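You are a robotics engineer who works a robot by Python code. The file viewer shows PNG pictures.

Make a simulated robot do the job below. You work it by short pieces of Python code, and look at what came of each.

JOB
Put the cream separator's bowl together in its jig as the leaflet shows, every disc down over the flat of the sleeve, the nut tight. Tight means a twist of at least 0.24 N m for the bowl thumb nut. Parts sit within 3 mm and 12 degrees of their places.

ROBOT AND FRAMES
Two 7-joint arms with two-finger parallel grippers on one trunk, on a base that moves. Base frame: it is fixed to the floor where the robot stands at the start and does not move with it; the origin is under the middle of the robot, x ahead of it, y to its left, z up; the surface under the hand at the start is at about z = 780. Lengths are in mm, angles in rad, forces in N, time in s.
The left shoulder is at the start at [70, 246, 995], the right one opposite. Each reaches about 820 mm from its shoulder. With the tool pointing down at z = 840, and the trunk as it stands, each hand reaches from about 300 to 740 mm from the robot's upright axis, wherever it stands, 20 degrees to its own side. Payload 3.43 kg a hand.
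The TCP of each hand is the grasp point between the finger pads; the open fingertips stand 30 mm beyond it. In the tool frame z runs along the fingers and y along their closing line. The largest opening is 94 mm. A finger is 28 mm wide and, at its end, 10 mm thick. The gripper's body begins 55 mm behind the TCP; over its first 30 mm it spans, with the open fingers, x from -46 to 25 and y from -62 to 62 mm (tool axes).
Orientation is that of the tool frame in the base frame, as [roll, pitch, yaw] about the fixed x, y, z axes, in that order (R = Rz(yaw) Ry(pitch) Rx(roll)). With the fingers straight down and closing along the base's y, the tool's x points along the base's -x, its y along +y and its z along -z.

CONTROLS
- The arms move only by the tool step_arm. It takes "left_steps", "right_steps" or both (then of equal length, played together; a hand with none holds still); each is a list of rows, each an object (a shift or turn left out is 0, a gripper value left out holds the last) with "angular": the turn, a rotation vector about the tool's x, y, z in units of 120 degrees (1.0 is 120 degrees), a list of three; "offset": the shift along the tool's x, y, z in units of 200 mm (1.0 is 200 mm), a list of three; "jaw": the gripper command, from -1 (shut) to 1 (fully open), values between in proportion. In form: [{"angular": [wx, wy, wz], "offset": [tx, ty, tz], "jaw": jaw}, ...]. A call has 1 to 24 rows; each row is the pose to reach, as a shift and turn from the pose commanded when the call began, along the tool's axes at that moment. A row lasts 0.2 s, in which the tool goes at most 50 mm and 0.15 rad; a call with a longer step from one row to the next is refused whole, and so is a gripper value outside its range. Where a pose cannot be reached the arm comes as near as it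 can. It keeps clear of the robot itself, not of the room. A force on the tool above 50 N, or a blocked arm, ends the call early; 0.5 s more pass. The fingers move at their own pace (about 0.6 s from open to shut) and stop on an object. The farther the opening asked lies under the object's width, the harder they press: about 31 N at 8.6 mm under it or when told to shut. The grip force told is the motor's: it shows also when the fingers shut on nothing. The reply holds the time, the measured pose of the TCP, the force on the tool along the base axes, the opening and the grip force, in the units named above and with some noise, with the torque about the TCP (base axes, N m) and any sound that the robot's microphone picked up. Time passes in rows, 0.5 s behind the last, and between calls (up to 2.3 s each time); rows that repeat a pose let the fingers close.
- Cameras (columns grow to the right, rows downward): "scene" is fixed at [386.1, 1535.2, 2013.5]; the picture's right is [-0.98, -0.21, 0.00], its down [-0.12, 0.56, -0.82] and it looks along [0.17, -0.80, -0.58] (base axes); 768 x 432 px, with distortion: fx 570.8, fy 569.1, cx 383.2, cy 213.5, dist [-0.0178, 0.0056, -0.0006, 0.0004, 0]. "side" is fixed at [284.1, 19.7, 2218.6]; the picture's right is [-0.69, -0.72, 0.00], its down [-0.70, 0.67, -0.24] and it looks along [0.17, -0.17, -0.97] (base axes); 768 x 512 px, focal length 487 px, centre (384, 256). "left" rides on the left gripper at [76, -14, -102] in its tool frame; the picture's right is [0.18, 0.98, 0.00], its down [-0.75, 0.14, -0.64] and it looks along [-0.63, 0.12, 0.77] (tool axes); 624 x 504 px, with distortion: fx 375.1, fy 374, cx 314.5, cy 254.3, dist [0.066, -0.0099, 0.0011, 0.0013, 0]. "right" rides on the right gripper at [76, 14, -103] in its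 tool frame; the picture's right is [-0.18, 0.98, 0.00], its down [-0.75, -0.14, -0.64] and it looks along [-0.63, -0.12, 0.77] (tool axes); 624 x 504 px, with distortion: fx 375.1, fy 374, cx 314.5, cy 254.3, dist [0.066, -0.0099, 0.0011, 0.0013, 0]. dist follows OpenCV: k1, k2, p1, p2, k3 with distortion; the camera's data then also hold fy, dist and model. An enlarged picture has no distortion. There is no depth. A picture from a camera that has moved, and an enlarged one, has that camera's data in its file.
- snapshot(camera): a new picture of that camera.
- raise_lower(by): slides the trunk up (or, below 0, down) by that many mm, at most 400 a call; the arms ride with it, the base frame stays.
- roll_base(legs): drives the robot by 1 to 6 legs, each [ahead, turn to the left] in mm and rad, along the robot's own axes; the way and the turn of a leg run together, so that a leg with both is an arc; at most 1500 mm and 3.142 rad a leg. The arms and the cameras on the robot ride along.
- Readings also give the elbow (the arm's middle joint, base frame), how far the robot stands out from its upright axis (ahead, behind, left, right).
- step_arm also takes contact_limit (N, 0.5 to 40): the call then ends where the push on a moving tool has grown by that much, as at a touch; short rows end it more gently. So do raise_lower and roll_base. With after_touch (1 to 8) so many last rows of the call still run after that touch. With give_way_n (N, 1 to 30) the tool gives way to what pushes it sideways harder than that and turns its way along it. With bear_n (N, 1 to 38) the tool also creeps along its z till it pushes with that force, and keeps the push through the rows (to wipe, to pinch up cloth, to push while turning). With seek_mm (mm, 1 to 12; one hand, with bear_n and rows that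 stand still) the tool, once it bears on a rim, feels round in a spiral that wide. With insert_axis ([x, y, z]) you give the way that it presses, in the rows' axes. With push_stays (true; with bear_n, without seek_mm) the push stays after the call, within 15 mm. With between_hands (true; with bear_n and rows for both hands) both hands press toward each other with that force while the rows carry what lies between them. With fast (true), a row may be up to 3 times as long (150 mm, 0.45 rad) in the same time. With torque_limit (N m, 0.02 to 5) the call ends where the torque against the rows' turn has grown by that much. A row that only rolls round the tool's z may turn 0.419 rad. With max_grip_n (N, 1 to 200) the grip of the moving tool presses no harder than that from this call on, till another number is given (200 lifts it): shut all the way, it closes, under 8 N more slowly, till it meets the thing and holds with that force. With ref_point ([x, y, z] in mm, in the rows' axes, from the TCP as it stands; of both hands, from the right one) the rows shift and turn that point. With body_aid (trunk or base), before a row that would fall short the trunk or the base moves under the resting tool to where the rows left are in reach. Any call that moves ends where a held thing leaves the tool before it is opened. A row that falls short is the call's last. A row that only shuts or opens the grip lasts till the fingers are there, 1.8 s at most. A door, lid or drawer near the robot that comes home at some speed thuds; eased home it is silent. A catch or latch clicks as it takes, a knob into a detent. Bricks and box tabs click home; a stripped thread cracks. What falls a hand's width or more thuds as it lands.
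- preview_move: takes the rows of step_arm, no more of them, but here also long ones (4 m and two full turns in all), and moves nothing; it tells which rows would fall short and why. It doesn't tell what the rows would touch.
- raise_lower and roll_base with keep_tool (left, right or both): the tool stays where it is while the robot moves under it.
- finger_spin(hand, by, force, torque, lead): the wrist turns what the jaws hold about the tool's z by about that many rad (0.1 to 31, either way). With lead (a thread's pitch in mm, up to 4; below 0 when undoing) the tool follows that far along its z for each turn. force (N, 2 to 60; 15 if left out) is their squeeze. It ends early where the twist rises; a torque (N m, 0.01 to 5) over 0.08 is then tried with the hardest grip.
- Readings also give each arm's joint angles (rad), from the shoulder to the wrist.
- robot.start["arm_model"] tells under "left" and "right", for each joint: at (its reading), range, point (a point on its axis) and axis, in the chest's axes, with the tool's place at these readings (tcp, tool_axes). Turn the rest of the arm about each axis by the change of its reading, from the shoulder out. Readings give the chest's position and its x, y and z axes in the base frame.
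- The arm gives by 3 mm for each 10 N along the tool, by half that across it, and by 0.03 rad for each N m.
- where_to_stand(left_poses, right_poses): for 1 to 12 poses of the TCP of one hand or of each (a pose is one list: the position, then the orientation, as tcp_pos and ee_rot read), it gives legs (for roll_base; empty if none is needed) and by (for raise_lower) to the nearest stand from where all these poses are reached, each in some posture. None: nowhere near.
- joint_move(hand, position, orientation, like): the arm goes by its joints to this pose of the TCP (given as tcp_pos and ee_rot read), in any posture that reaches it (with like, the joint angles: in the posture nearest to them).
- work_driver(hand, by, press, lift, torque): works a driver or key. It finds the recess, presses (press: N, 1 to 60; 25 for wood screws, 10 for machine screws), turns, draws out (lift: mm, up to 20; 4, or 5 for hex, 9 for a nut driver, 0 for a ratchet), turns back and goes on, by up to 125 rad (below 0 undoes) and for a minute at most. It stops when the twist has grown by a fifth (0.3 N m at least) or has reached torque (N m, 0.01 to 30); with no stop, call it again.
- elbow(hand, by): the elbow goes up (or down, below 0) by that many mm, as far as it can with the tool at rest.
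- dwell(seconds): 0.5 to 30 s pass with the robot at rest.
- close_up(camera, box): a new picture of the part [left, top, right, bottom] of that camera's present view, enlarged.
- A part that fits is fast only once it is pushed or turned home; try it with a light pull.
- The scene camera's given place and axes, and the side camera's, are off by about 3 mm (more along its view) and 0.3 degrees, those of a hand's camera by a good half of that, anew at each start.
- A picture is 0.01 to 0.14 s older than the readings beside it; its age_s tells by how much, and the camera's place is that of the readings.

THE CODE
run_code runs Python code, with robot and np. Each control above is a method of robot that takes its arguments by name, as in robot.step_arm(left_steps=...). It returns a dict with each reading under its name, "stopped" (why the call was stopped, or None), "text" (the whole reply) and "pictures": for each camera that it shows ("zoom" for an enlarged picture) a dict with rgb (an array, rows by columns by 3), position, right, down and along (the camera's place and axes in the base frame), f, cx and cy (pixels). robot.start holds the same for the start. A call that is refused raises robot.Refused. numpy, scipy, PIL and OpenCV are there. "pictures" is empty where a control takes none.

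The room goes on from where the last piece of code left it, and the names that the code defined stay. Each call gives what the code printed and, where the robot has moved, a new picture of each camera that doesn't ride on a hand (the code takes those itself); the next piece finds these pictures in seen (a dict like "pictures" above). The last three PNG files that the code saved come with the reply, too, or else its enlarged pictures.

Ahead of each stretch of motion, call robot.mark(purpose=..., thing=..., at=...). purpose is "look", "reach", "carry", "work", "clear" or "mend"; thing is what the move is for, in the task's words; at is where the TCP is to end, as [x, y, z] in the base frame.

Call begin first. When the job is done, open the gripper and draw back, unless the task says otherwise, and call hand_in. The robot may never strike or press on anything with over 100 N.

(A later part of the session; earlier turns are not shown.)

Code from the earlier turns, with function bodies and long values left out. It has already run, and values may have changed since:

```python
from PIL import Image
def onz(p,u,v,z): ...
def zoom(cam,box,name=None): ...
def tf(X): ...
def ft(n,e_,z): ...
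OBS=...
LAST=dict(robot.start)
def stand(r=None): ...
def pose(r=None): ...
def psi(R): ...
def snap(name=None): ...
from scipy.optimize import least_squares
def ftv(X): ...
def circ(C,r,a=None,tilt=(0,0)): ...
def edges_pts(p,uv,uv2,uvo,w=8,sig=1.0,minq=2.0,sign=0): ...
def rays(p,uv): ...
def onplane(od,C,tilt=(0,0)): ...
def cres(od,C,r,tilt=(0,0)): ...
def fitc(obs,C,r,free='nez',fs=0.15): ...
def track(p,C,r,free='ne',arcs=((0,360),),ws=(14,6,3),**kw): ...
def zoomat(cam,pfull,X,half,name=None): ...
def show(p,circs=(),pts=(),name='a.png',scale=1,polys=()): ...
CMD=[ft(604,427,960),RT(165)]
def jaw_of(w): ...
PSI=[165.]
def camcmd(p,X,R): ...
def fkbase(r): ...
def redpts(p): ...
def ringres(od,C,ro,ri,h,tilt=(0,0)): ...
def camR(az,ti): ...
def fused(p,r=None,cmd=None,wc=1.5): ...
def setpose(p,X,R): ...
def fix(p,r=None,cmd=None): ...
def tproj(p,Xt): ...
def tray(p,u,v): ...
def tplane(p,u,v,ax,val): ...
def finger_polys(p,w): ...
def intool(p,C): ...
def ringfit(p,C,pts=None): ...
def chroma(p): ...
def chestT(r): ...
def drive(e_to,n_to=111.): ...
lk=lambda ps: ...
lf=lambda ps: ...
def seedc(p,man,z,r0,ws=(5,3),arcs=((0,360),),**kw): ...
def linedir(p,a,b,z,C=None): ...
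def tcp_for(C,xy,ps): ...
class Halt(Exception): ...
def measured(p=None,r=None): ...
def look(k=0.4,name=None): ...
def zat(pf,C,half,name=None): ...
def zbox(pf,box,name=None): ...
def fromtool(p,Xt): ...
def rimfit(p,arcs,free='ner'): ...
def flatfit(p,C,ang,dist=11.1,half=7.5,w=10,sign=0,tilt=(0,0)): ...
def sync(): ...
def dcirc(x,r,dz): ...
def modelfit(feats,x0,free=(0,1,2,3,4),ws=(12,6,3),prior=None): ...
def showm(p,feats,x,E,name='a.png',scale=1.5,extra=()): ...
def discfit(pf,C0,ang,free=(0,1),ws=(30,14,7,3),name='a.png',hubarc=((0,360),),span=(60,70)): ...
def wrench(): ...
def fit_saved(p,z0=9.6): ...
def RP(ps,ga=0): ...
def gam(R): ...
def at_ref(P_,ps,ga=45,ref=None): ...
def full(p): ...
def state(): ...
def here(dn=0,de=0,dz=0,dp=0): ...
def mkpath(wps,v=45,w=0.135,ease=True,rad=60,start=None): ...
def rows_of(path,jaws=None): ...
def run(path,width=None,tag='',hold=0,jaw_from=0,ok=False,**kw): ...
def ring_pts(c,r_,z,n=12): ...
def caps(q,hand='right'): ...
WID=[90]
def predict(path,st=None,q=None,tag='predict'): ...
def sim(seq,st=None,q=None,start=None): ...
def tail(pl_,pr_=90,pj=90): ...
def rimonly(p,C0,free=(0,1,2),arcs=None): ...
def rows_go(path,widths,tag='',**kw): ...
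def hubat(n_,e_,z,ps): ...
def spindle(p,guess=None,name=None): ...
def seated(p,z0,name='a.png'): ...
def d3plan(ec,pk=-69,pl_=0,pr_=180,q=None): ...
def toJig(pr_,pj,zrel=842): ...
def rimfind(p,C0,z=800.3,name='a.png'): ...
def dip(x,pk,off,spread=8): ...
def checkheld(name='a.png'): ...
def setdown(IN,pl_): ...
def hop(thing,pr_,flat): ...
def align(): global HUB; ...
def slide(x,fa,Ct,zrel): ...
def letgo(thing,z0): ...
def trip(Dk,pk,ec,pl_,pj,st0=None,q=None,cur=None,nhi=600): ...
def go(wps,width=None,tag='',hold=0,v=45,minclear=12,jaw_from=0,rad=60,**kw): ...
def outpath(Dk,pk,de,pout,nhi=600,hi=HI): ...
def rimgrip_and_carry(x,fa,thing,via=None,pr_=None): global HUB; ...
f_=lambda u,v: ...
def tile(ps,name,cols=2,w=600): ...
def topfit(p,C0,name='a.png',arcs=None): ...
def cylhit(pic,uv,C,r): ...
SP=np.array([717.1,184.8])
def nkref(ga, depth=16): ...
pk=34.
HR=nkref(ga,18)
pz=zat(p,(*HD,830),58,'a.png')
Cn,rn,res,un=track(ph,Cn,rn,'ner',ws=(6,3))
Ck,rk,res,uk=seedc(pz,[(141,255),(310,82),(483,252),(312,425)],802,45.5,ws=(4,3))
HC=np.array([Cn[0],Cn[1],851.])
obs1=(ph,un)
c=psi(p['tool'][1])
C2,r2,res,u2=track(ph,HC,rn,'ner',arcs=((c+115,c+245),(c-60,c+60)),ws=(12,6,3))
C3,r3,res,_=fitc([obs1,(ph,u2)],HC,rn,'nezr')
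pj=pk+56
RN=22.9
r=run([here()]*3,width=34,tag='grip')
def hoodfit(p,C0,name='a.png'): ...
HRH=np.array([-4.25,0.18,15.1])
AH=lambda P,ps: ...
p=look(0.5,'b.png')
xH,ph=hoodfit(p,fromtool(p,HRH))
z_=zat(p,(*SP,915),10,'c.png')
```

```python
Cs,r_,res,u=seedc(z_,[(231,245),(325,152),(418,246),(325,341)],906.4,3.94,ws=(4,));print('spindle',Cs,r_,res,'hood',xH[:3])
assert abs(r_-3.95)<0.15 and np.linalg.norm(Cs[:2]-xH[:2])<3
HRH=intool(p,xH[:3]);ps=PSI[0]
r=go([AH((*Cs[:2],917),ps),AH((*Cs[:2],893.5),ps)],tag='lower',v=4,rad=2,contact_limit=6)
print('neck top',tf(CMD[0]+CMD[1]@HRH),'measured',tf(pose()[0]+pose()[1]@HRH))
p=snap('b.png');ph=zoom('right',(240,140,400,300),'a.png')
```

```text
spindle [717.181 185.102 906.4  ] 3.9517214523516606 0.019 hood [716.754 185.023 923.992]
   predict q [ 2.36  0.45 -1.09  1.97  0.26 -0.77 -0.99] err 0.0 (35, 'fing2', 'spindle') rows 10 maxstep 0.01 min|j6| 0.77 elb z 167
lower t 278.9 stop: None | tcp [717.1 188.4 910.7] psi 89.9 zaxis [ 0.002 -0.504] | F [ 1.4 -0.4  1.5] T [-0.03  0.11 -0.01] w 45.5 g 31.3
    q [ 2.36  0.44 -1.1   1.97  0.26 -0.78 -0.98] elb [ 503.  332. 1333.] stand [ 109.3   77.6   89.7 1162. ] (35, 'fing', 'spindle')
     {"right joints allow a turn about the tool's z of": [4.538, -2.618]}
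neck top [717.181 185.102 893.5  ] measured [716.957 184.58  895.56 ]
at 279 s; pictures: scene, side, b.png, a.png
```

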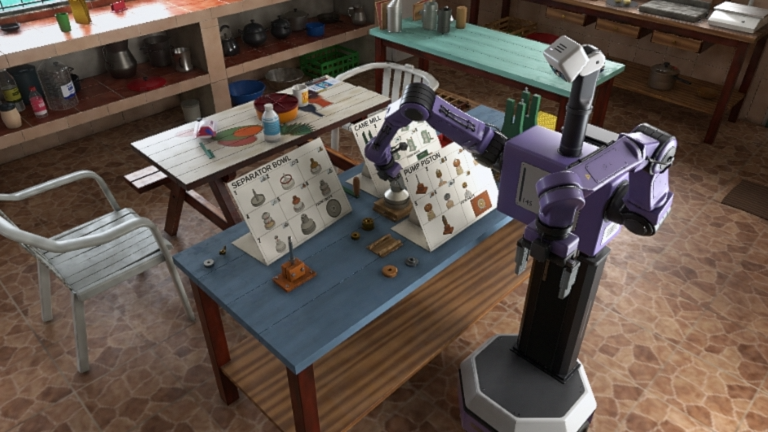

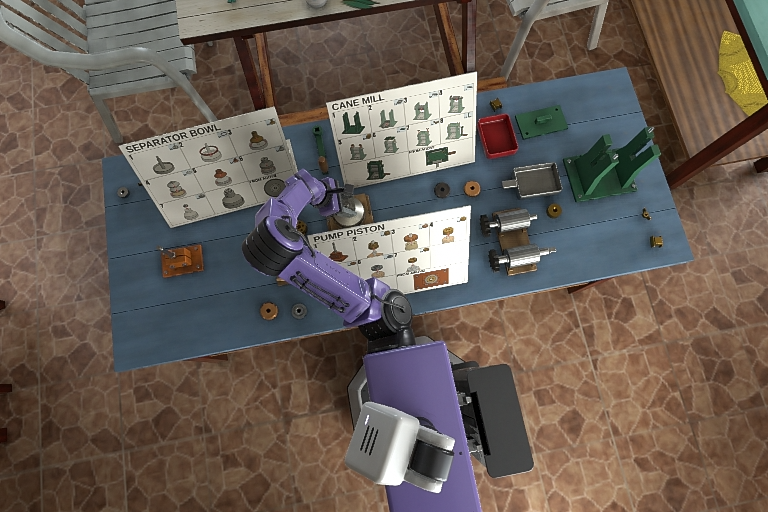

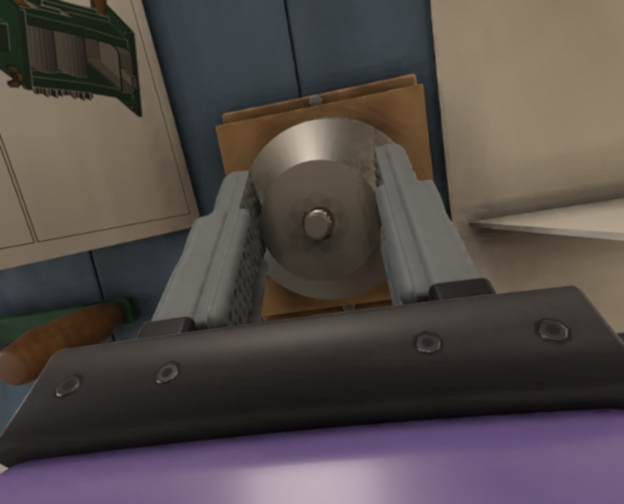

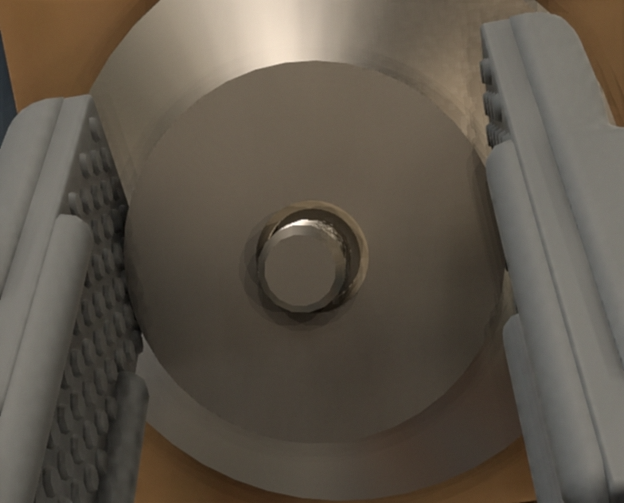

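```python
robot.mark(purpose='clear',thing='hood',at=(CMD[0]+[0,0,70]).round().tolist())
run([here()]*2,width=66,tag='let go')
p=look(0.4);xH,ph=hoodfit(p,fromtool(p,HRH),None);Cs=spindle(p,SP)
tile([zoom('scene',(375,178,415,218)),zoom('side',(325,190,371,234))],'a.png',w=700)
zn=zoom('scene',(198,254,220,272),'b.png');zm=zoom('side',(112,183,134,201),'c.png')
```

```text
let go t 279.7 stop: None | tcp [716.9 188.9 910. ] psi 89.9 zaxis [ 0.002 -0.504] | F [-0.8  0.5 -0.3] T [ 0.    0.   -0.01] w 65.6 g 0.0
    q [ 2.36  0.44 -1.09  1.97  0.26 -0.78 -0.98] elb [ 503.  330. 1331.] stand [ 109.4   77.4   89.7 1161.3] (35, 'fing2', 'spindle')
     {'left_mean force': [-0.2, 0.07, 0.05], 'right_mean force': [0.41, -0.08, 0.33], "right joints allow a turn about the tool's z of": [4.538, -2.618]}
   meas-est [-0.97 -0.49  1.09] [-0.004  0.001 -0.   ]
neck [717.3  184.73 895.59] 0.021 [-3.36 -0.29 13.66] | all [717.295 184.726 895.736  -0.     -0.   ] 0.031 [-3.28 -0.29 13.54]
spindle [717.62 185.15 906.4 ] 3.95 0.02 93
at 280 s; pictures: scene, side, a.png, b.png, c.png
```

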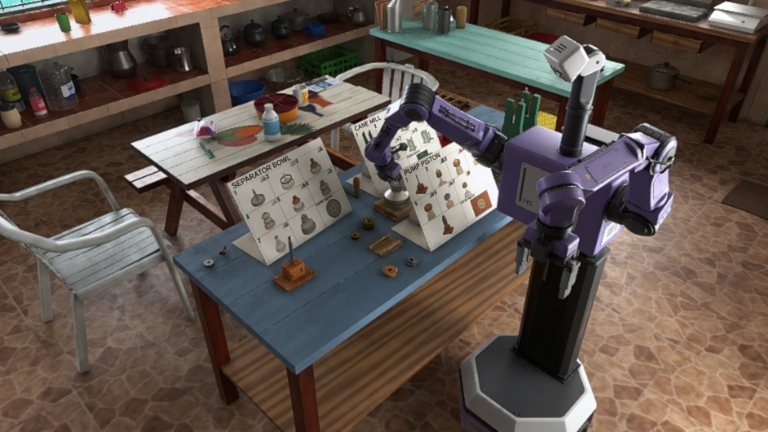

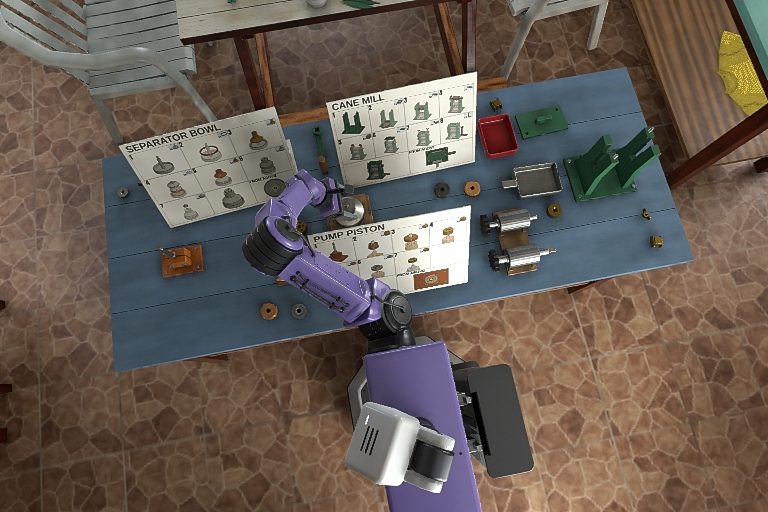

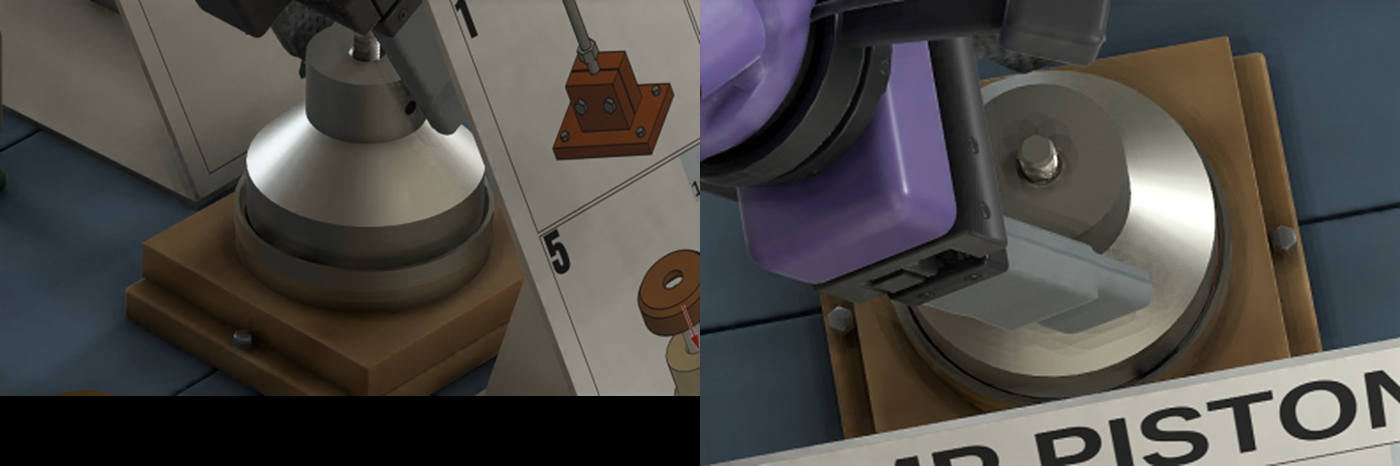

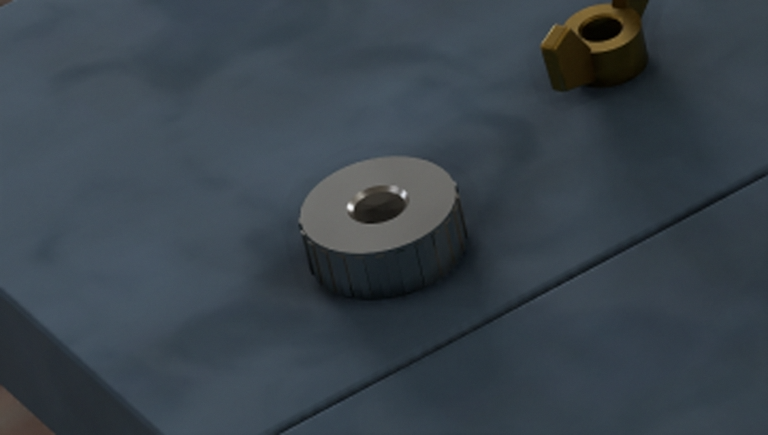

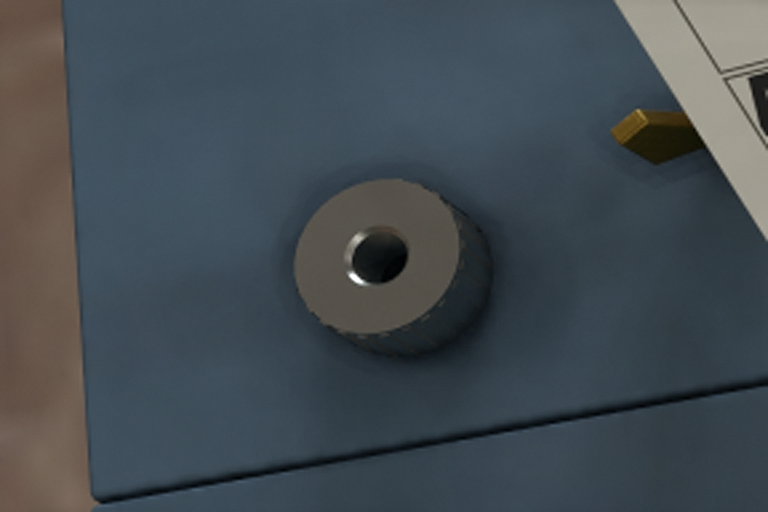

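```python
Ca,ra,res,_=seedc(zm,[(294,265),(385,179),(459,240),(365,333)],793,16,ws=(5,3));print('nut side',Ca,ra,res)
Cb,rb,res,_=seedc(zn,[(300,222),(385,157),(456,192),(370,252)],793,16,ws=(5,3));print('nut scene',Cb,rb,res)
for z in (791,793,795): print(z,np.round(tf(onz(zn,378,204,z)),1),np.round(tf(onz(zn,378,204+46,780)),1))
st=stand();q=np.array(LAST['right_joint angles']);WID[0]=42
OBS_sp=OBS.pop('spindle')
s_,q_,c_=sim([('vert',[(*SP,1000,90,0),(*SP,928,90,0)])])
for ps in list(range(60,-100,-30)):
    s_,q2,c2=sim([(str(ps),[(*SP,928,ps,0)])],s_,q_,c_)
for ps in list(range(120,280,30)):
    s_,q2,c2=sim([(str(ps),[(*SP,928,ps,0)])],s_,q_,c_)
```

```text
nut side [929.306 865.112 793.   ] 15.95936506719517 0.042
nut scene [926.244 884.353 793.   ] 15.915491895740395 0.027
791 [928.6 883.3 791. ] [928.1 885.8 780. ]
793 [926.2 884.3 793. ] [928.1 885.8 780. ]
795 [923.9 885.3 795. ] [928.1 885.8 780. ]
   vert q [ 2.96  0.52 -1.43  2.09  0.38 -0.61 -1.49] err 0.0 (33, 'body', 'pump') rows 7 maxstep 0.16 min|j6| 0.61 elb z 232
   60 q [ 2.85  0.5  -1.42  2.09  0.59 -0.64 -1.12] err 0.0 (36, 'cam', 'pump') rows 6 maxstep 0.08 min|j6| 0.61 elb z 228
   30 q [ 2.74  0.49 -1.41  2.09  0.78 -0.69 -0.72] err 0.0 (13, 'cam', 'pump') rows 10 maxstep 0.1 min|j6| 0.61 elb z 221
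   0 q [ 2.64  0.47 -1.4   2.09  0.94 -0.75 -0.29] err 0.0 (8, 'cam', 'pump') rows 14 maxstep 0.1 min|j6| 0.61 elb z 212
   -30 q [ 2.55  0.46 -1.4   2.09  1.08 -0.81  0.17] err 0.0 (8, 'cam', 'pump') rows 18 maxstep 0.11 min|j6| 0.61 elb z 202
   -60 q [ 2.47  0.45 -1.39  2.09  1.18 -0.86  0.66] err 0.0 (8, 'cam', 'pump') rows 21 maxstep 0.12 min|j6| 0.61 elb z 192
   -90 q [ 2.41  0.44 -1.39  2.09  1.26 -0.91  1.15] err 0.0 (8, 'cam', 'pump') rows 25 maxstep 0.13 min|j6| 0.61 elb z 182
   120 q [ 2.97  0.52 -1.43  2.09  0.36 -0.6  -2.  ] err 0.0 (47, 'body', 'pump') rows 6 maxstep 0.12 min|j6| 0.6 elb z 232
   150 q [ 2.97  0.52 -1.43  2.09  0.36 -0.6  -2.52] err 0.0 (47, 'body', 'pump') rows 10 maxstep 0.12 min|j6| 0.6 elb z 232
   180 q [ 2.97  0.52 -1.42  2.09  0.33 -0.61 -3.  ] err 2.0 (47, 'body', 'pump') rows 14 maxstep 0.13 min|j6| 0.6 elb z 232
   210 q [ 2.97  0.55 -1.28  2.09 -0.11 -0.57 -3.  ] err 25.1 (47, 'body', 'pump') rows 18 maxstep 0.13 min|j6| 0.57 elb z 228
   240 q [ 2.97  0.56 -1.25  2.25 -0.78 -0.27 -3.  ] err 46.9 (-9, 'wrist', 'pump') rows 21 maxstep 0.18 min|j6| 0.27 elb z 225
   270 q [ 2.49  0.45 -1.4   2.09 -2.43  0.85 -2.4 ] err 51.6 (-27, 'wrist', 'pump') rows 25 maxstep 1.16 min|j6| 0.03 elb z 194
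at 280 s; pictures: none, as the robot has not moved
```

```python
NT=np.array([929.5,866.]);ps0=PSI[0];st0=stand()
for ec,zc,pk_ in [(790,1162,120),(790,1110,120),(760,1110,120),(790,1060,120),(760,1110,160),(760,1110,90)]:
    de=st0[1]-ec;print('---',ec,zc,pk_);WID[0]=60
    s_,q_,c_=sim([('out',[at_ref((*SP,960),ps0,30,ref=HRH),(760,NT[1]+de+40,1030,pk_,0)]),('drive',ec)])
    s_=(s_[0],s_[1],s_[2],zc);c_=c_+[0,0,zc-st0[3],0,0]
    sim([('hover',[(*NT,930,pk_,0),(*NT,850,pk_,0)]),('in',[(*NT,812,pk_,0)])],s_,q_,c_)
```

```text
--- 790 1162 120
   out q [ 2.97  0.37 -1.46  1.91  0.45 -1.   -1.85] err 0.0 (38, 'body', 'pump') rows 9 maxstep 0.21 min|j6| 0.82 elb z 255
   hover q [ 2.92  1.28 -1.44  0.92  0.41 -1.1  -1.83] err 0.1 (19, 'cam', 'sep') rows 8 maxstep 0.21 min|j6| 1.0 elb z 52
   in q [ 2.9   1.39 -1.38  0.83  0.36 -1.07 -1.82] err 0.1 (48, 'wrist', 'sep') rows 1 maxstep 0.11 min|j6| 1.07 elb z 20
--- 790 1110 120
   out q [ 2.97  0.37 -1.46  1.91  0.45 -1.   -1.85] err 0.0 (38, 'body', 'pump') rows 9 maxstep 0.21 min|j6| 0.82 elb z 255
   hover q [ 2.93  1.16 -1.49  0.99  0.48 -1.17 -1.83] err 0.1 (19, 'cam', 'sep') rows 8 maxstep 0.2 min|j6| 1.02 elb z 87
   in q [ 2.91  1.25 -1.45  0.94  0.44 -1.12 -1.84] err 0.0 (48, 'wrist', 'sep') rows 1 maxstep 0.09 min|j6| 1.12 elb z 62
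--- 760 1110 120
   out q [ 2.97  0.37 -1.38  1.89  0.4  -1.01 -1.74] err 0.0 (38, 'body', 'pump') rows 9 maxstep 0.15 min|j6| 0.82 elb z 254
   hover q [ 2.9   1.15 -1.38  0.98  0.39 -1.17 -1.74] err 0.1 (19, 'cam', 'sep') rows 8 maxstep 0.2 min|j6| 1.02 elb z 87
   in q [ 2.87  1.25 -1.33  0.93  0.35 -1.12 -1.75] err 0.0 (48, 'wrist', 'sep') rows 1 maxstep 0.09 min|j6| 1.12 elb z 61
--- 790 1060 120
   out q [ 2.97  0.37 -1.46  1.91  0.45 -1.   -1.85] err 0.0 (38, 'body', 'pump') rows 9 maxstep 0.21 min|j6| 0.82 elb z 255
   hover q [ 2.94  1.05 -1.52  1.02  0.53 -1.26 -1.82] err 0.1 (21, 'cam', 'sep') rows 7 maxstep 0.24 min|j6| 1.04 elb z 115
   in q [ 2.92  1.13 -1.49  1.    0.51 -1.19 -1.84] err 0.0 (49, 'wrist', 'sep') rows 1 maxstep 0.08 min|j6| 1.19 elb z 94
--- 760 1110 160
   out q [ 2.97  0.37 -1.38  1.89  0.4  -1.01 -2.44] err 0.0 (34, 'body', 'pump') rows 13 maxstep 0.21 min|j6| 0.72 elb z 254
   hover q [ 2.91  1.15 -1.38  0.98  0.39 -1.17 -2.44] err 0.1 (47, 'wrist', 'sep') rows 8 maxstep 0.2 min|j6| 1.02 elb z 87
   in q [ 2.87  1.25 -1.33  0.93  0.35 -1.12 -2.44] err 0.0 (48, 'wrist', 'sep') rows 1 maxstep 0.09 min|j6| 1.12 elb z 61
--- 760 1110 90
   out q [ 2.97  0.37 -1.38  1.89  0.4  -1.01 -1.22] err 0.1 (40, 'body', 'pump') rows 7 maxstep 0.13 min|j6| 0.82 elb z 254
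   hover q [ 2.91  1.15 -1.38  0.98  0.39 -1.17 -1.22] err 0.1 (14, 'cam', 'sep') rows 8 maxstep 0.2 min|j6| 1.02 elb z 87
   in q [ 2.87  1.25 -1.33  0.93  0.35 -1.12 -1.22] err 0.0 (30, 'cam', 'sep') rows 1 maxstep 0.09 min|j6| 1.12 elb z 61
at 280 s; pictures: none, as the robot has not moved
```

```python
ec=780;pk_=170;de=st0[1]-ec;WID[0]=60
s1,q1,c1=sim([('out',[at_ref((*SP,960),ps0,30,ref=HRH),(770,NT[1]+de+30,1030,pk_,0)]),('drive',ec),('hover',[(*NT,930,pk_,0),(*NT,850,pk_,0)]),('in',[(*NT,812,pk_,0)])])
for ej,p1 in [(78,175),(0,187),(-80,198),(-160,208)]:
    print('---',ej);WID[0]=42
    s2,q2,c2=sim([('up',[(*NT,900,pk_,0),(730,185+ec-ej,1030,p1-5,0)]),('drive',ej),('down',[(*SP,975,p1,0),(*SP,938,p1,0)]),('s1',[(*SP,937,45,0)]),('b1',[(*SP,937,p1,0)]),('s2',[(*SP,928,45,0)]),('b2',[(*SP,928,p1,0)])],s1,q1,c1)
```

```text
out q [ 2.97  0.4  -1.46  1.87  0.45 -1.02 -2.71] err 0.0 (35, 'body', 'pump') rows 14 maxstep 0.23 min|j6| 0.68 elb z 252
   hover q [ 2.89  1.28 -1.39  0.91  0.4  -1.1  -2.68] err 0.1 (45, 'body', 'sep') rows 8 maxstep 0.2 min|j6| 1.02 elb z 52
   in q [ 2.86  1.39 -1.32  0.83  0.33 -1.07 -2.66] err 0.0 (48, 'wrist', 'sep') rows 1 maxstep 0.11 min|j6| 1.07 elb z 21
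--- 78
   up q [ 2.96  0.28 -1.49  2.03  0.46 -0.96 -2.78] err 0.1 (46, 'body', 'sep') rows 9 maxstep 0.22 min|j6| 0.94 elb z 265
   down q [ 2.96  0.49 -1.44  2.1   0.39 -0.64 -2.97] err 0.0 (54, 'tool', 'pump') rows 4 maxstep 0.13 min|j6| 0.64 elb z 237
   s1 q [ 2.52  0.43 -1.41  2.1   1.11 -0.86 -1.14] err 0.0 (21, 'cam', 'pump') rows 19 maxstep 0.12 min|j6| 0.64 elb z 201
   b1 q [ 2.94  0.49 -1.43  2.1   0.42 -0.64 -3.  ] err 0.1 (24, 'cam', 'pump') rows 19 maxstep 0.12 min|j6| 0.64 elb z 236
   s2 q [ 2.51  0.45 -1.4   2.09  1.13 -0.84 -1.16] err 0.0 (22, 'cam', 'pump') rows 19 maxstep 0.12 min|j6| 0.64 elb z 196
   b2 q [ 2.94  0.52 -1.43  2.09  0.41 -0.61 -3.  ] err 0.1 (25, 'cam', 'pump') rows 19 maxstep 0.12 min|j6| 0.61 elb z 232
--- 0
   up q [ 2.94  0.3  -1.27  1.97  0.41 -0.97 -2.73] err 0.1 (47, 'body', 'sep') rows 10 maxstep 0.19 min|j6| 0.95 elb z 261
   down q [ 2.88  0.49 -1.21  2.03  0.32 -0.66 -2.9 ] err 0.0 (54, 'tool', 'pump') rows 4 maxstep 0.13 min|j6| 0.66 elb z 232
   s1 q [ 2.43  0.34 -1.24  2.03  1.12 -0.89 -0.9 ] err 0.0 (21, 'cam', 'pump') rows 20 maxstep 0.12 min|j6| 0.67 elb z 194
   b1 q [ 2.86  0.48 -1.2   2.03  0.35 -0.66 -2.93] err 0.1 (24, 'cam', 'pump') rows 20 maxstep 0.12 min|j6| 0.66 elb z 231
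   s2 q [ 2.41  0.35 -1.22  2.03  1.14 -0.87 -0.92] err 0.0 (22, 'cam', 'pump') rows 20 maxstep 0.12 min|j6| 0.67 elb z 189
   b2 q [ 2.83  0.5  -1.2   2.03  0.39 -0.64 -2.97] err 0.1 (25, 'cam', 'pump') rows 20 maxstep 0.12 min|j6| 0.64 elb z 226
--- -80
   up q [ 2.88  0.35 -1.06  1.84  0.36 -1.02 -2.68] err 0.1 (47, 'wrist', 'sep') rows 10 maxstep 0.18 min|j6| 0.98 elb z 251
   down q [ 2.78  0.51 -0.98  1.9   0.27 -0.73 -2.83] err 0.0 (55, 'tool', 'pump') rows 4 maxstep 0.12 min|j6| 0.73 elb z 220
   s1 q [ 2.35  0.27 -1.09  1.9   1.11 -0.95 -0.65] err 0.0 (21, 'cam', 'pump') rows 22 maxstep 0.12 min|j6| 0.73 elb z 181
   b1 q [ 2.76  0.5  -0.99  1.9   0.3  -0.73 -2.86] err 0.1 (24, 'cam', 'pump') rows 22 maxstep 0.12 min|j6| 0.73 elb z 219
   s2 q [ 2.32  0.28 -1.08  1.9   1.13 -0.94 -0.67] err 0.0 (22, 'cam', 'pump') rows 22 maxstep 0.12 min|j6| 0.73 elb z 175
   b2 q [ 2.73  0.51 -0.98  1.9   0.34 -0.71 -2.89] err 0.1 (25, 'cam', 'pump') rows 22 maxstep 0.12 min|j6| 0.71 elb z 214
--- -160
   up q [ 2.78  0.43 -0.86  1.65  0.32 -1.1  -2.62] err 0.1 (47, 'wrist', 'sep') rows 12 maxstep 0.14 min|j6| 1.01 elb z 231
   down q [ 2.65  0.54 -0.78  1.71  0.22 -0.83 -2.76] err 0.0 (50, 'body', 'pump') rows 4 maxstep 0.11 min|j6| 0.83 elb z 199
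   s1 q [ 2.26  0.24 -0.98  1.71  1.08 -1.03 -0.39] err 0.0 (21, 'cam', 'pump') rows 23 maxstep 0.12 min|j6| 0.83 elb z 162
   b1 q [ 2.63  0.53 -0.78  1.71  0.26 -0.83 -2.79] err 0.0 (24, 'cam', 'pump') rows 23 maxstep 0.12 min|j6| 0.83 elb z 199
   s2 q [ 2.24  0.25 -0.97  1.7   1.1  -1.02 -0.41] err 0.0 (22, 'cam', 'pump') rows 23 maxstep 0.12 min|j6| 0.83 elb z 157
   b2 q [ 2.6   0.53 -0.78  1.7   0.29 -0.81 -2.82] err 0.1 (25, 'cam', 'pump') rows 23 maxstep 0.12 min|j6| 0.81 elb z 194
at 280 s; pictures: none, as the robot has not moved
```

```python
pk=170.;ec=780;de=stand()[1]-ec;WID[0]=66
robot.mark(purpose='reach',thing='bowl thumb nut',at=ft(*NT,812).round().tolist())
OBS['spindle']=OBS_sp
go([at_ref((*SP,960),ps0,30,ref=HRH),(770,NT[1]+de+30,1030,pk,0)],width=56,jaw_from=3,tag='out')
drive(ec)
WID[0]=56
go([(*NT,930,pk,0),(*NT,846,pk,0)],tag='hover',rad=80)
p=look(0.4,'b.png');pz=zat(p,(*NT,790),28,'a.png')
```

```text
predict q [ 2.97  0.4  -1.46  1.87  0.45 -1.02 -2.71] err 0.0 (25, 'fing', 'spindle') rows 14 maxstep 0.23 min|j6| 0.68 elb z 252
out t 283.0 stop: None | tcp [ 769.5  193.7 1031.1] psi 170.1 zaxis [-0.002  0.001] | F [0.1 0.2 0.1] T [-0.02 -0.01  0.01] w 55.7 g 0.1
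    q [ 2.93  0.39 -1.47  1.86  0.51 -1.03 -2.75] elb [ 496.  203. 1412.] stand [ 109.6   77.4   89.7 1160.8] (106, 'fing2', 'spindle')
     {"right joints allow a turn about the tool's z of": [6.109, -0.175]}
drive t 286.9 stop: None | tcp [ 772.2  891.9 1031.5] psi 170.0 zaxis [-0.002  0.001] | F [-0.4  0.3  0.6] T [ 0.04  0.01 -0.02] w 55.7 g 0.0
    q [ 2.93  0.39 -1.47  1.86  0.51 -1.03 -2.75] elb [ 495.  903. 1410.] stand [ 111.7  775.6   89.7 1161.2] (148, 'cam', 'sep')
   predict q [ 2.81  1.28 -1.34  0.93  0.43 -1.09 -2.69] err 0.1 (45, 'body', 'sep') rows 8 maxstep 0.19 min|j6| 1.03 elb z 51
hover t 289.1 stop: None | tcp [929.5 867.4 846. ] psi 170.1 zaxis [-0.003 -0.   ] | F [ 0.1  0.3 -0.3] T [-0.02  0.02  0.02] w 55.7 g 0.1
    q [ 2.7   1.27 -1.3   0.92  0.53 -1.1  -2.73] elb [ 645.  877. 1210.] stand [ 112.   776.6   89.7 1160. ] (47, 'wrist', 'sep')
     {"right joints allow a turn about the tool's z of": [5.934, -0.349]}
   meas-est [ 0.26  0.65 -0.26] [0.002 0.002 0.   ]
at 289 s; pictures: scene, side, b.png, a.png
```

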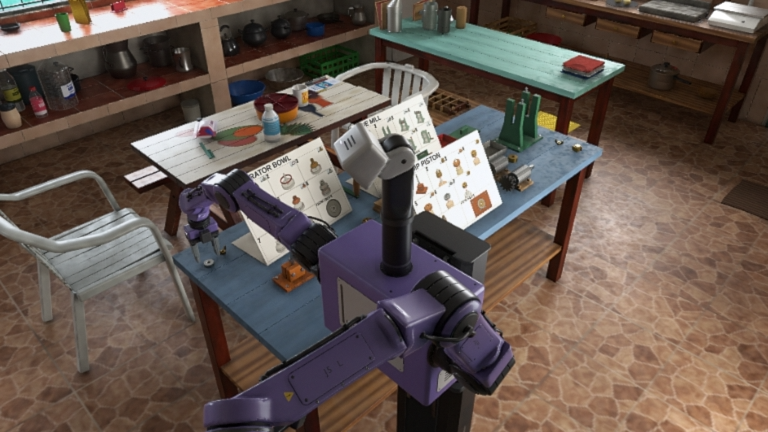

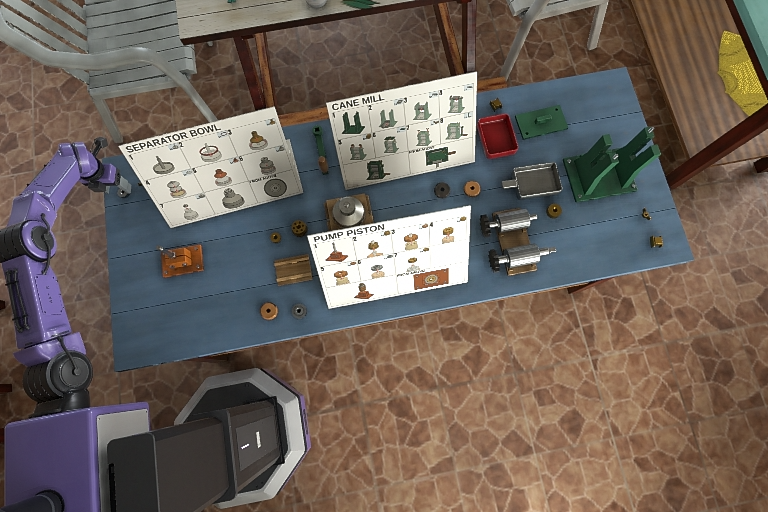

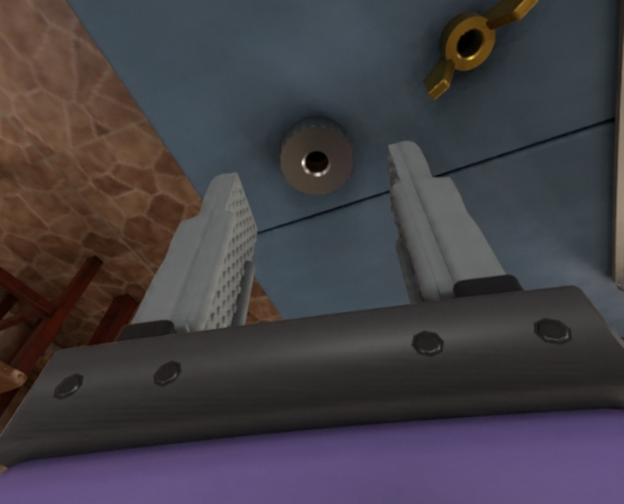

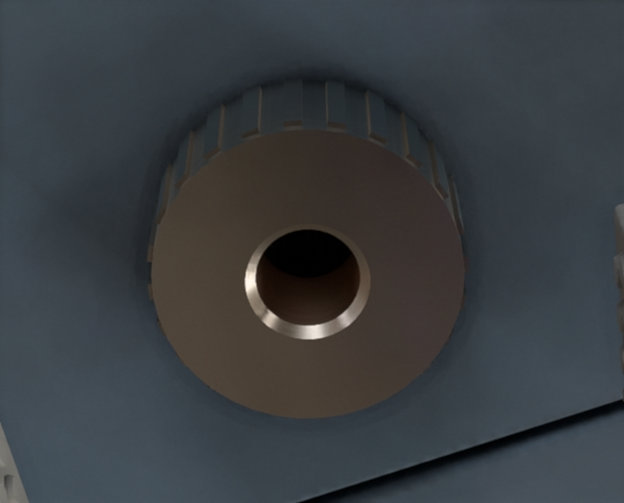

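```python
Cn,rn,res,un=seedc(pz,[(152,275),(308,130),(465,272),(308,418)],793,16,ws=(4,3));print(Cn,rn,res)
bot=np.array([(312,80),(262,87),(366,89),(222,105),(403,112)],float)
odt=rays(pz,un);odb=rays(pz,bot)
s=least_squares(lambda v:np.r_[cres(odt,v[:3],v[3]),3*cres(odb,(v[0],v[1],780.5),v[3]+0.25)],[*Cn,rn],loss='cauchy',f_scale=0.2);print(s.x,np.abs(s.fun[-5:]/3).round(2))
show(pz,[(s.x[:3],s.x[3]),((s.x[0],s.x[1],780.5),s.x[3]+0.25)],[un],'a.png',scale=1.4)
print('side cam at that z',fitc([(zm,track(zm,Ca,ra,'ner',ws=(3,))[3])],(*Ca[:2],s.x[2]),ra,'ner'))
Ci,ri,res,ui=seedc(pz,[(245,283),(308,226),(371,281),(308,340)],s.x[2],6.5,ws=(3,));print('chamfer',Ci,ri,res)
print('wing nut tip',tf(onz(p,432,97,792)))
```

```text
[930.61  866.044 793.   ] 16.005078544182677 0.02
[930.552 866.059 792.876  16.02 ] [0.01 0.05 0.2  0.   0.02]
side cam at that z (array([929.367, 865.171, 792.876]), np.float64(15.960730847809552), 0.043, 114)
chamfer [930.545 866.073 792.876] 6.418005691169042 0.01
wing nut tip [940.253 813.983 792.   ]
at 289 s; pictures: a.png
```

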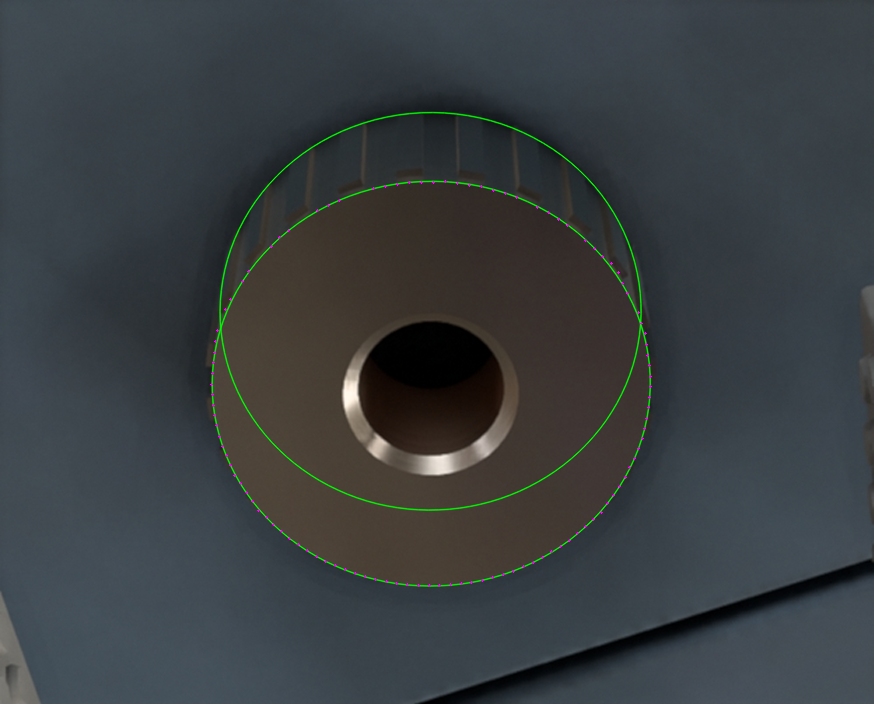

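```python
NC=np.array([930.55,866.06,792.9]);WID[0]=46
go([(*NC[:2],828,pk,0),(*NC[:2],812.4,pk,0)],width=45,tag='down',v=12,rad=4,contact_limit=5)
p=look(0.3)
def nutfit(p,C0,name='a.png',tilt=False):
    c=psi(p['tool'][1]);pz=zat(p,C0,21)
    fe=[(pz,16.01,0,((c+125,c+235),(c-50,c+50)),0),(pz,6.42,0,((0,360),),0)]
    x,res,E=modelfit(fe[:1],C0,free=(0,1),ws=(28,14,7))
    x,res,E=modelfit(fe,x,free=(0,1,2),ws=(5,3))
    if tilt:
        x2,res2,E=modelfit(fe,x,free=(0,1,2,3,4),ws=(3,));print('tilt fit',x2.round(3),res2)
    print('nut',x[:3].round(2),res,'in tool',intool(p,x[:3]).round(2));showm(pz,fe,x,E,name,1.3);return x
xN=nutfit(p,NC)
```

```text
predict q [ 2.66  1.37 -1.2   0.85  0.44 -1.07 -2.7 ] err 0.0 (47, 'wrist', 'sep') rows 5 maxstep 0.03 min|j6| 1.07 elb z 24
down t 291.0 stop: None | tcp [930.8 867.6 811.7] psi 170.1 zaxis [-0.003 -0.   ] | F [-0.6 -0.7 -0.1] T [ 0.    0.05 -0.02] w 44.9 g 0.0
    q [ 2.66  1.37 -1.19  0.84  0.44 -1.07 -2.7 ] elb [ 646.  870. 1183.] stand [ 111.9  776.7   89.7 1160. ] (50, 'wrist', 'sep')
     {"right joints allow a turn about the tool's z of": [5.934, -0.349]}
   meas-est [-0.34  1.12 -0.55] [0.002 0.002 0.001]
nut [931.14 865.37 792.89] 0.008 in tool [ 0.89  0.89 19.34]
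at 291 s; pictures: scene, side, a.png
```

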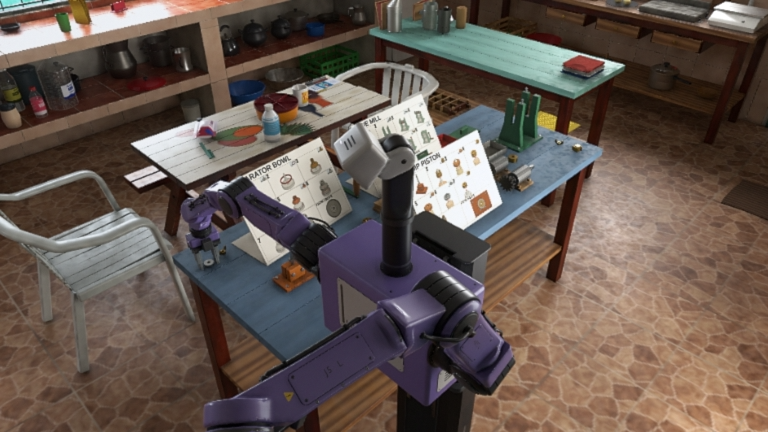

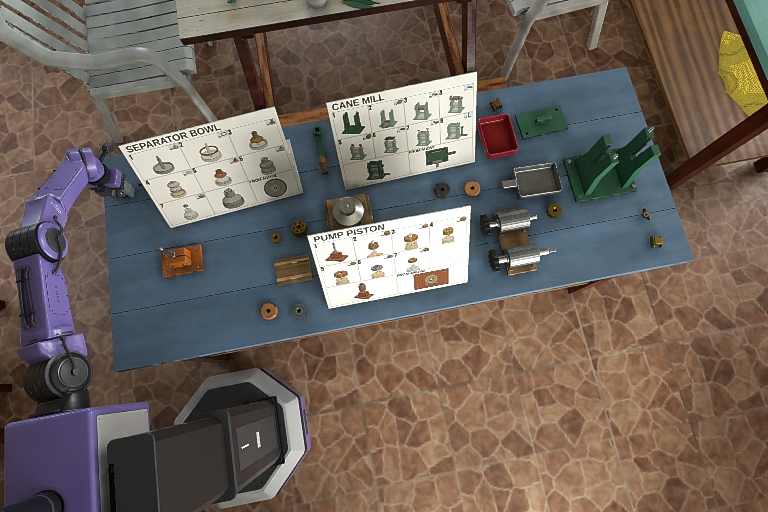

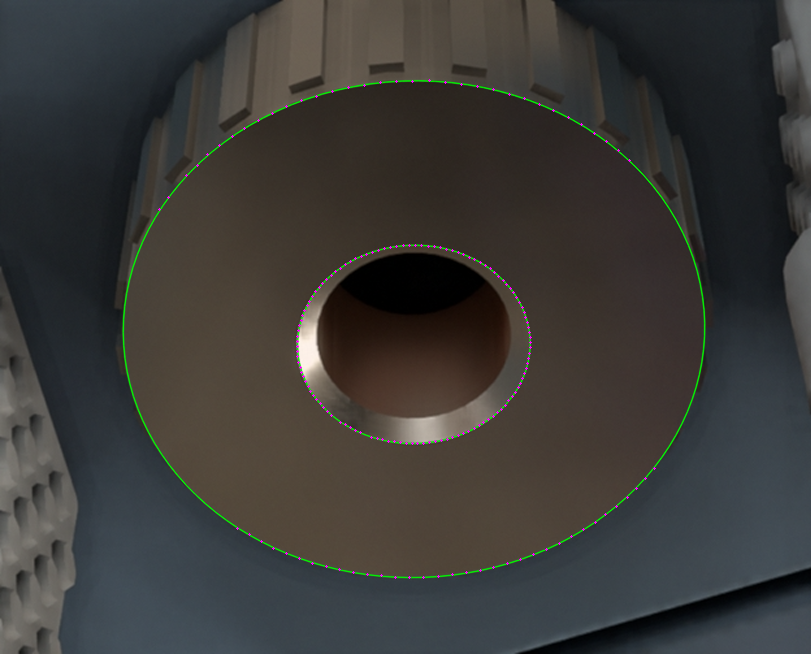

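```python
robot.mark(purpose='carry',thing='bowl thumb nut',at=ft(*SP,937).round().tolist())
g=(xN[0],xN[1],812.3,pk,0)
rows_go([g]*5,[45,45,22,22,22],'grip');assert 29<LAST['right_width']<34
run([here(dz=d) for d in (3,9,18,28)],tag='lift')
p=look(0.3,'b.png');xN=nutfit(p,fromtool(p,(0,0,19.4)),tilt=True)
```

```text
grip t 292.4 stop: None | tcp [932.5 866.8 813.5] psi 170.0 zaxis [-0.003 -0.   ] | F [-0.9  0.3  0.1] T [ 0.04 -0.01 -0.01] w 30.8 g 28.9
    q [ 2.66  1.38 -1.19  0.83  0.44 -1.08 -2.7 ] elb [ 648.  869. 1182.] stand [ 112.   776.6   89.7 1160. ] (48, 'wrist', 'sep')
     {'left_mean force': [-0.18, -0.11, -0.11], 'right_mean force': [-0.36, 0.21, 0.21], "right joints allow a turn about the tool's z of": [5.934, -0.349]}
lift t 293.7 stop: None | tcp [932.  866.4 839.9] psi 170.0 zaxis [-0.003 -0.   ] | F [ 0.4 -0.1 -0.6] T [-0.01  0.01  0.01] w 30.8 g 28.4
    q [ 2.68  1.29 -1.28  0.9   0.52 -1.1  -2.72] elb [ 647.  876. 1204.] stand [ 111.9  776.7   89.7 1160. ] (46, 'wrist', 'sep')
     {"right joints allow a turn about the tool's z of": [5.934, -0.349]}
   meas-est [ 0.6   0.06 -0.88] [ 0.003  0.002 -0.001]
tilt fit [930.276 865.502 820.365   0.002  -0.001] 0.011
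nut [930.22 865.52 820.26] 0.011 in tool [-1.07  0.07 19.77]
at 294 s; pictures: scene, side, b.png, a.png
```

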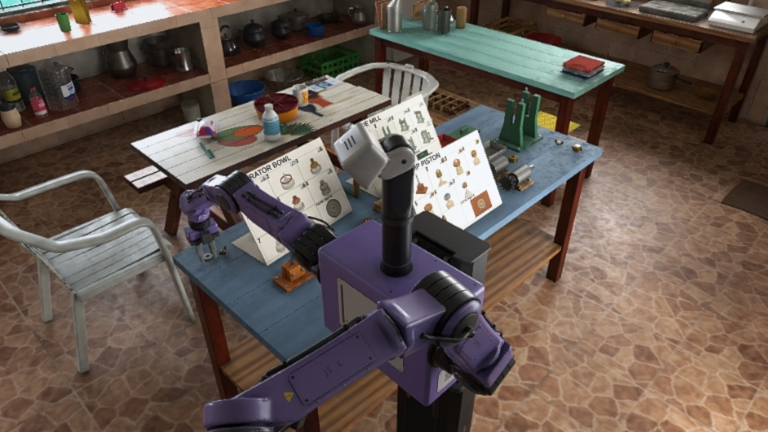

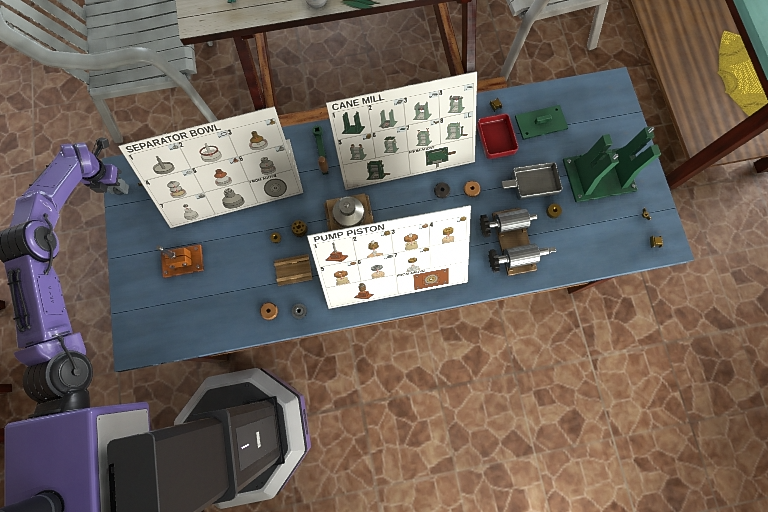

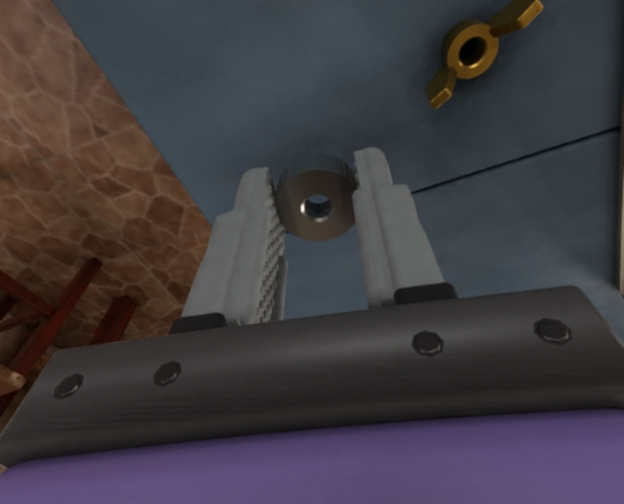

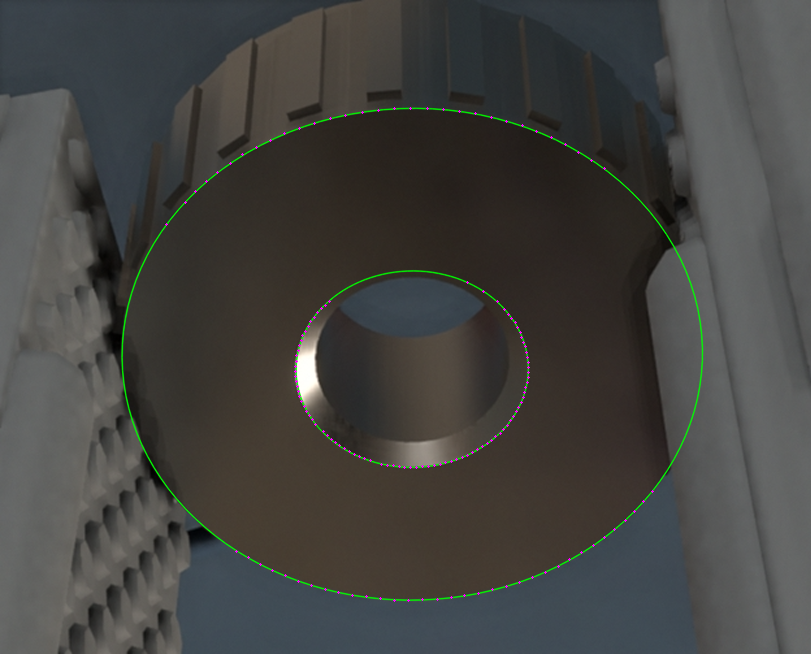

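```python
NH=intool(p,xN[:3]);AN=lambda P,ps:at_ref(P,ps,0,ref=NH);WID[0]=32
ej=-160;e0=stand()[1];P1=206.
seq=[(*NC[:2],900,pk,0),(735,185+e0-ej+10,1030,P1-3,0)]
sim([('up',seq),('drive',ej),('down',[AN((*SP,975),P1),AN((*SP,931),P1)])])
go(seq,tag='up',rad=70)
drive(ej)
go([AN((*SP,975),P1),AN((*SP,931),P1)],tag='over spindle',v=35)
p=look(0.5,'b.png');xN=nutfit(p,fromtool(p,NH),None);pz=zat(p,(*SP,885),52,'a.png')
```

```text
up q [ 2.67  0.37 -0.89  1.61  0.5  -1.14 -2.71] err 0.1 (46, 'wrist', 'sep') rows 11 maxstep 0.15 min|j6| 1.04 elb z 225
   down q [ 2.58  0.44 -0.83  1.72  0.45 -0.88 -2.86] err 0.0 (20, 'fing', 'spindle') rows 4 maxstep 0.11 min|j6| 0.88 elb z 204
   predict q [ 2.67  0.37 -0.89  1.61  0.5  -1.14 -2.71] err 0.1 (46, 'wrist', 'sep') rows 11 maxstep 0.15 min|j6| 1.04 elb z 225
up t 296.3 stop: None | tcp [ 734.8 1131.3 1030.2] psi -157.1 zaxis [0.003 0.002] | F [ 0.1  0.3 -0.4] T [ 0.02 -0.02 -0.01] w 30.8 g 29.5
    q [ 2.66  0.36 -0.9   1.61  0.5  -1.13 -2.72] elb [ 484.  981. 1387.] stand [ 112.1  776.7   89.7 1160. ] (345, 'upper', 'rod')
     {"right joints allow a turn about the tool's z of": [5.934, -0.698]}
drive t 301.3 stop: None | tcp [ 730.1  202.2 1028.6] psi -157.0 zaxis [0.002 0.001] | F [-0.4 -1.  -1. ] T [-0.01 -0.03  0.  ] w 30.8 g 29.6
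    q [ 2.66  0.36 -0.89  1.61  0.51 -1.13 -2.71] elb [ 481.   51. 1387.] stand [ 108.8 -156.8   89.8 1161.2] (79, 'body', 'pump')
   predict q [ 2.59  0.45 -0.84  1.71  0.45 -0.88 -2.87] err 0.0 (20, 'fing', 'spindle') rows 4 maxstep 0.11 min|j6| 0.88 elb z 203
over spindle t 302.6 stop: None | tcp [718.5 185.6 949.7] psi -154.5 zaxis [0.002 0.003] | F [ 0.8  0.3 -1. ] T [-0.01 -0.01  0.03] w 30.8 g 28.8
    q [ 2.6   0.46 -0.83  1.72  0.42 -0.87 -2.85] elb [ 502.   57. 1365.] stand [ 108.5 -155.6   89.8 1160.1] (19, 'fing2', 'spindle')
     {"right joints allow a turn about the tool's z of": [6.283, -0.698]}
   meas-est [ 0.4   0.11 -1.31] [ 0.001 -0.003 -0.009]
nut [717.2  184.85 930.14] 0.022 in tool [-1.19  0.05 19.97]
at 303 s; pictures: scene, side, b.png, a.png
```

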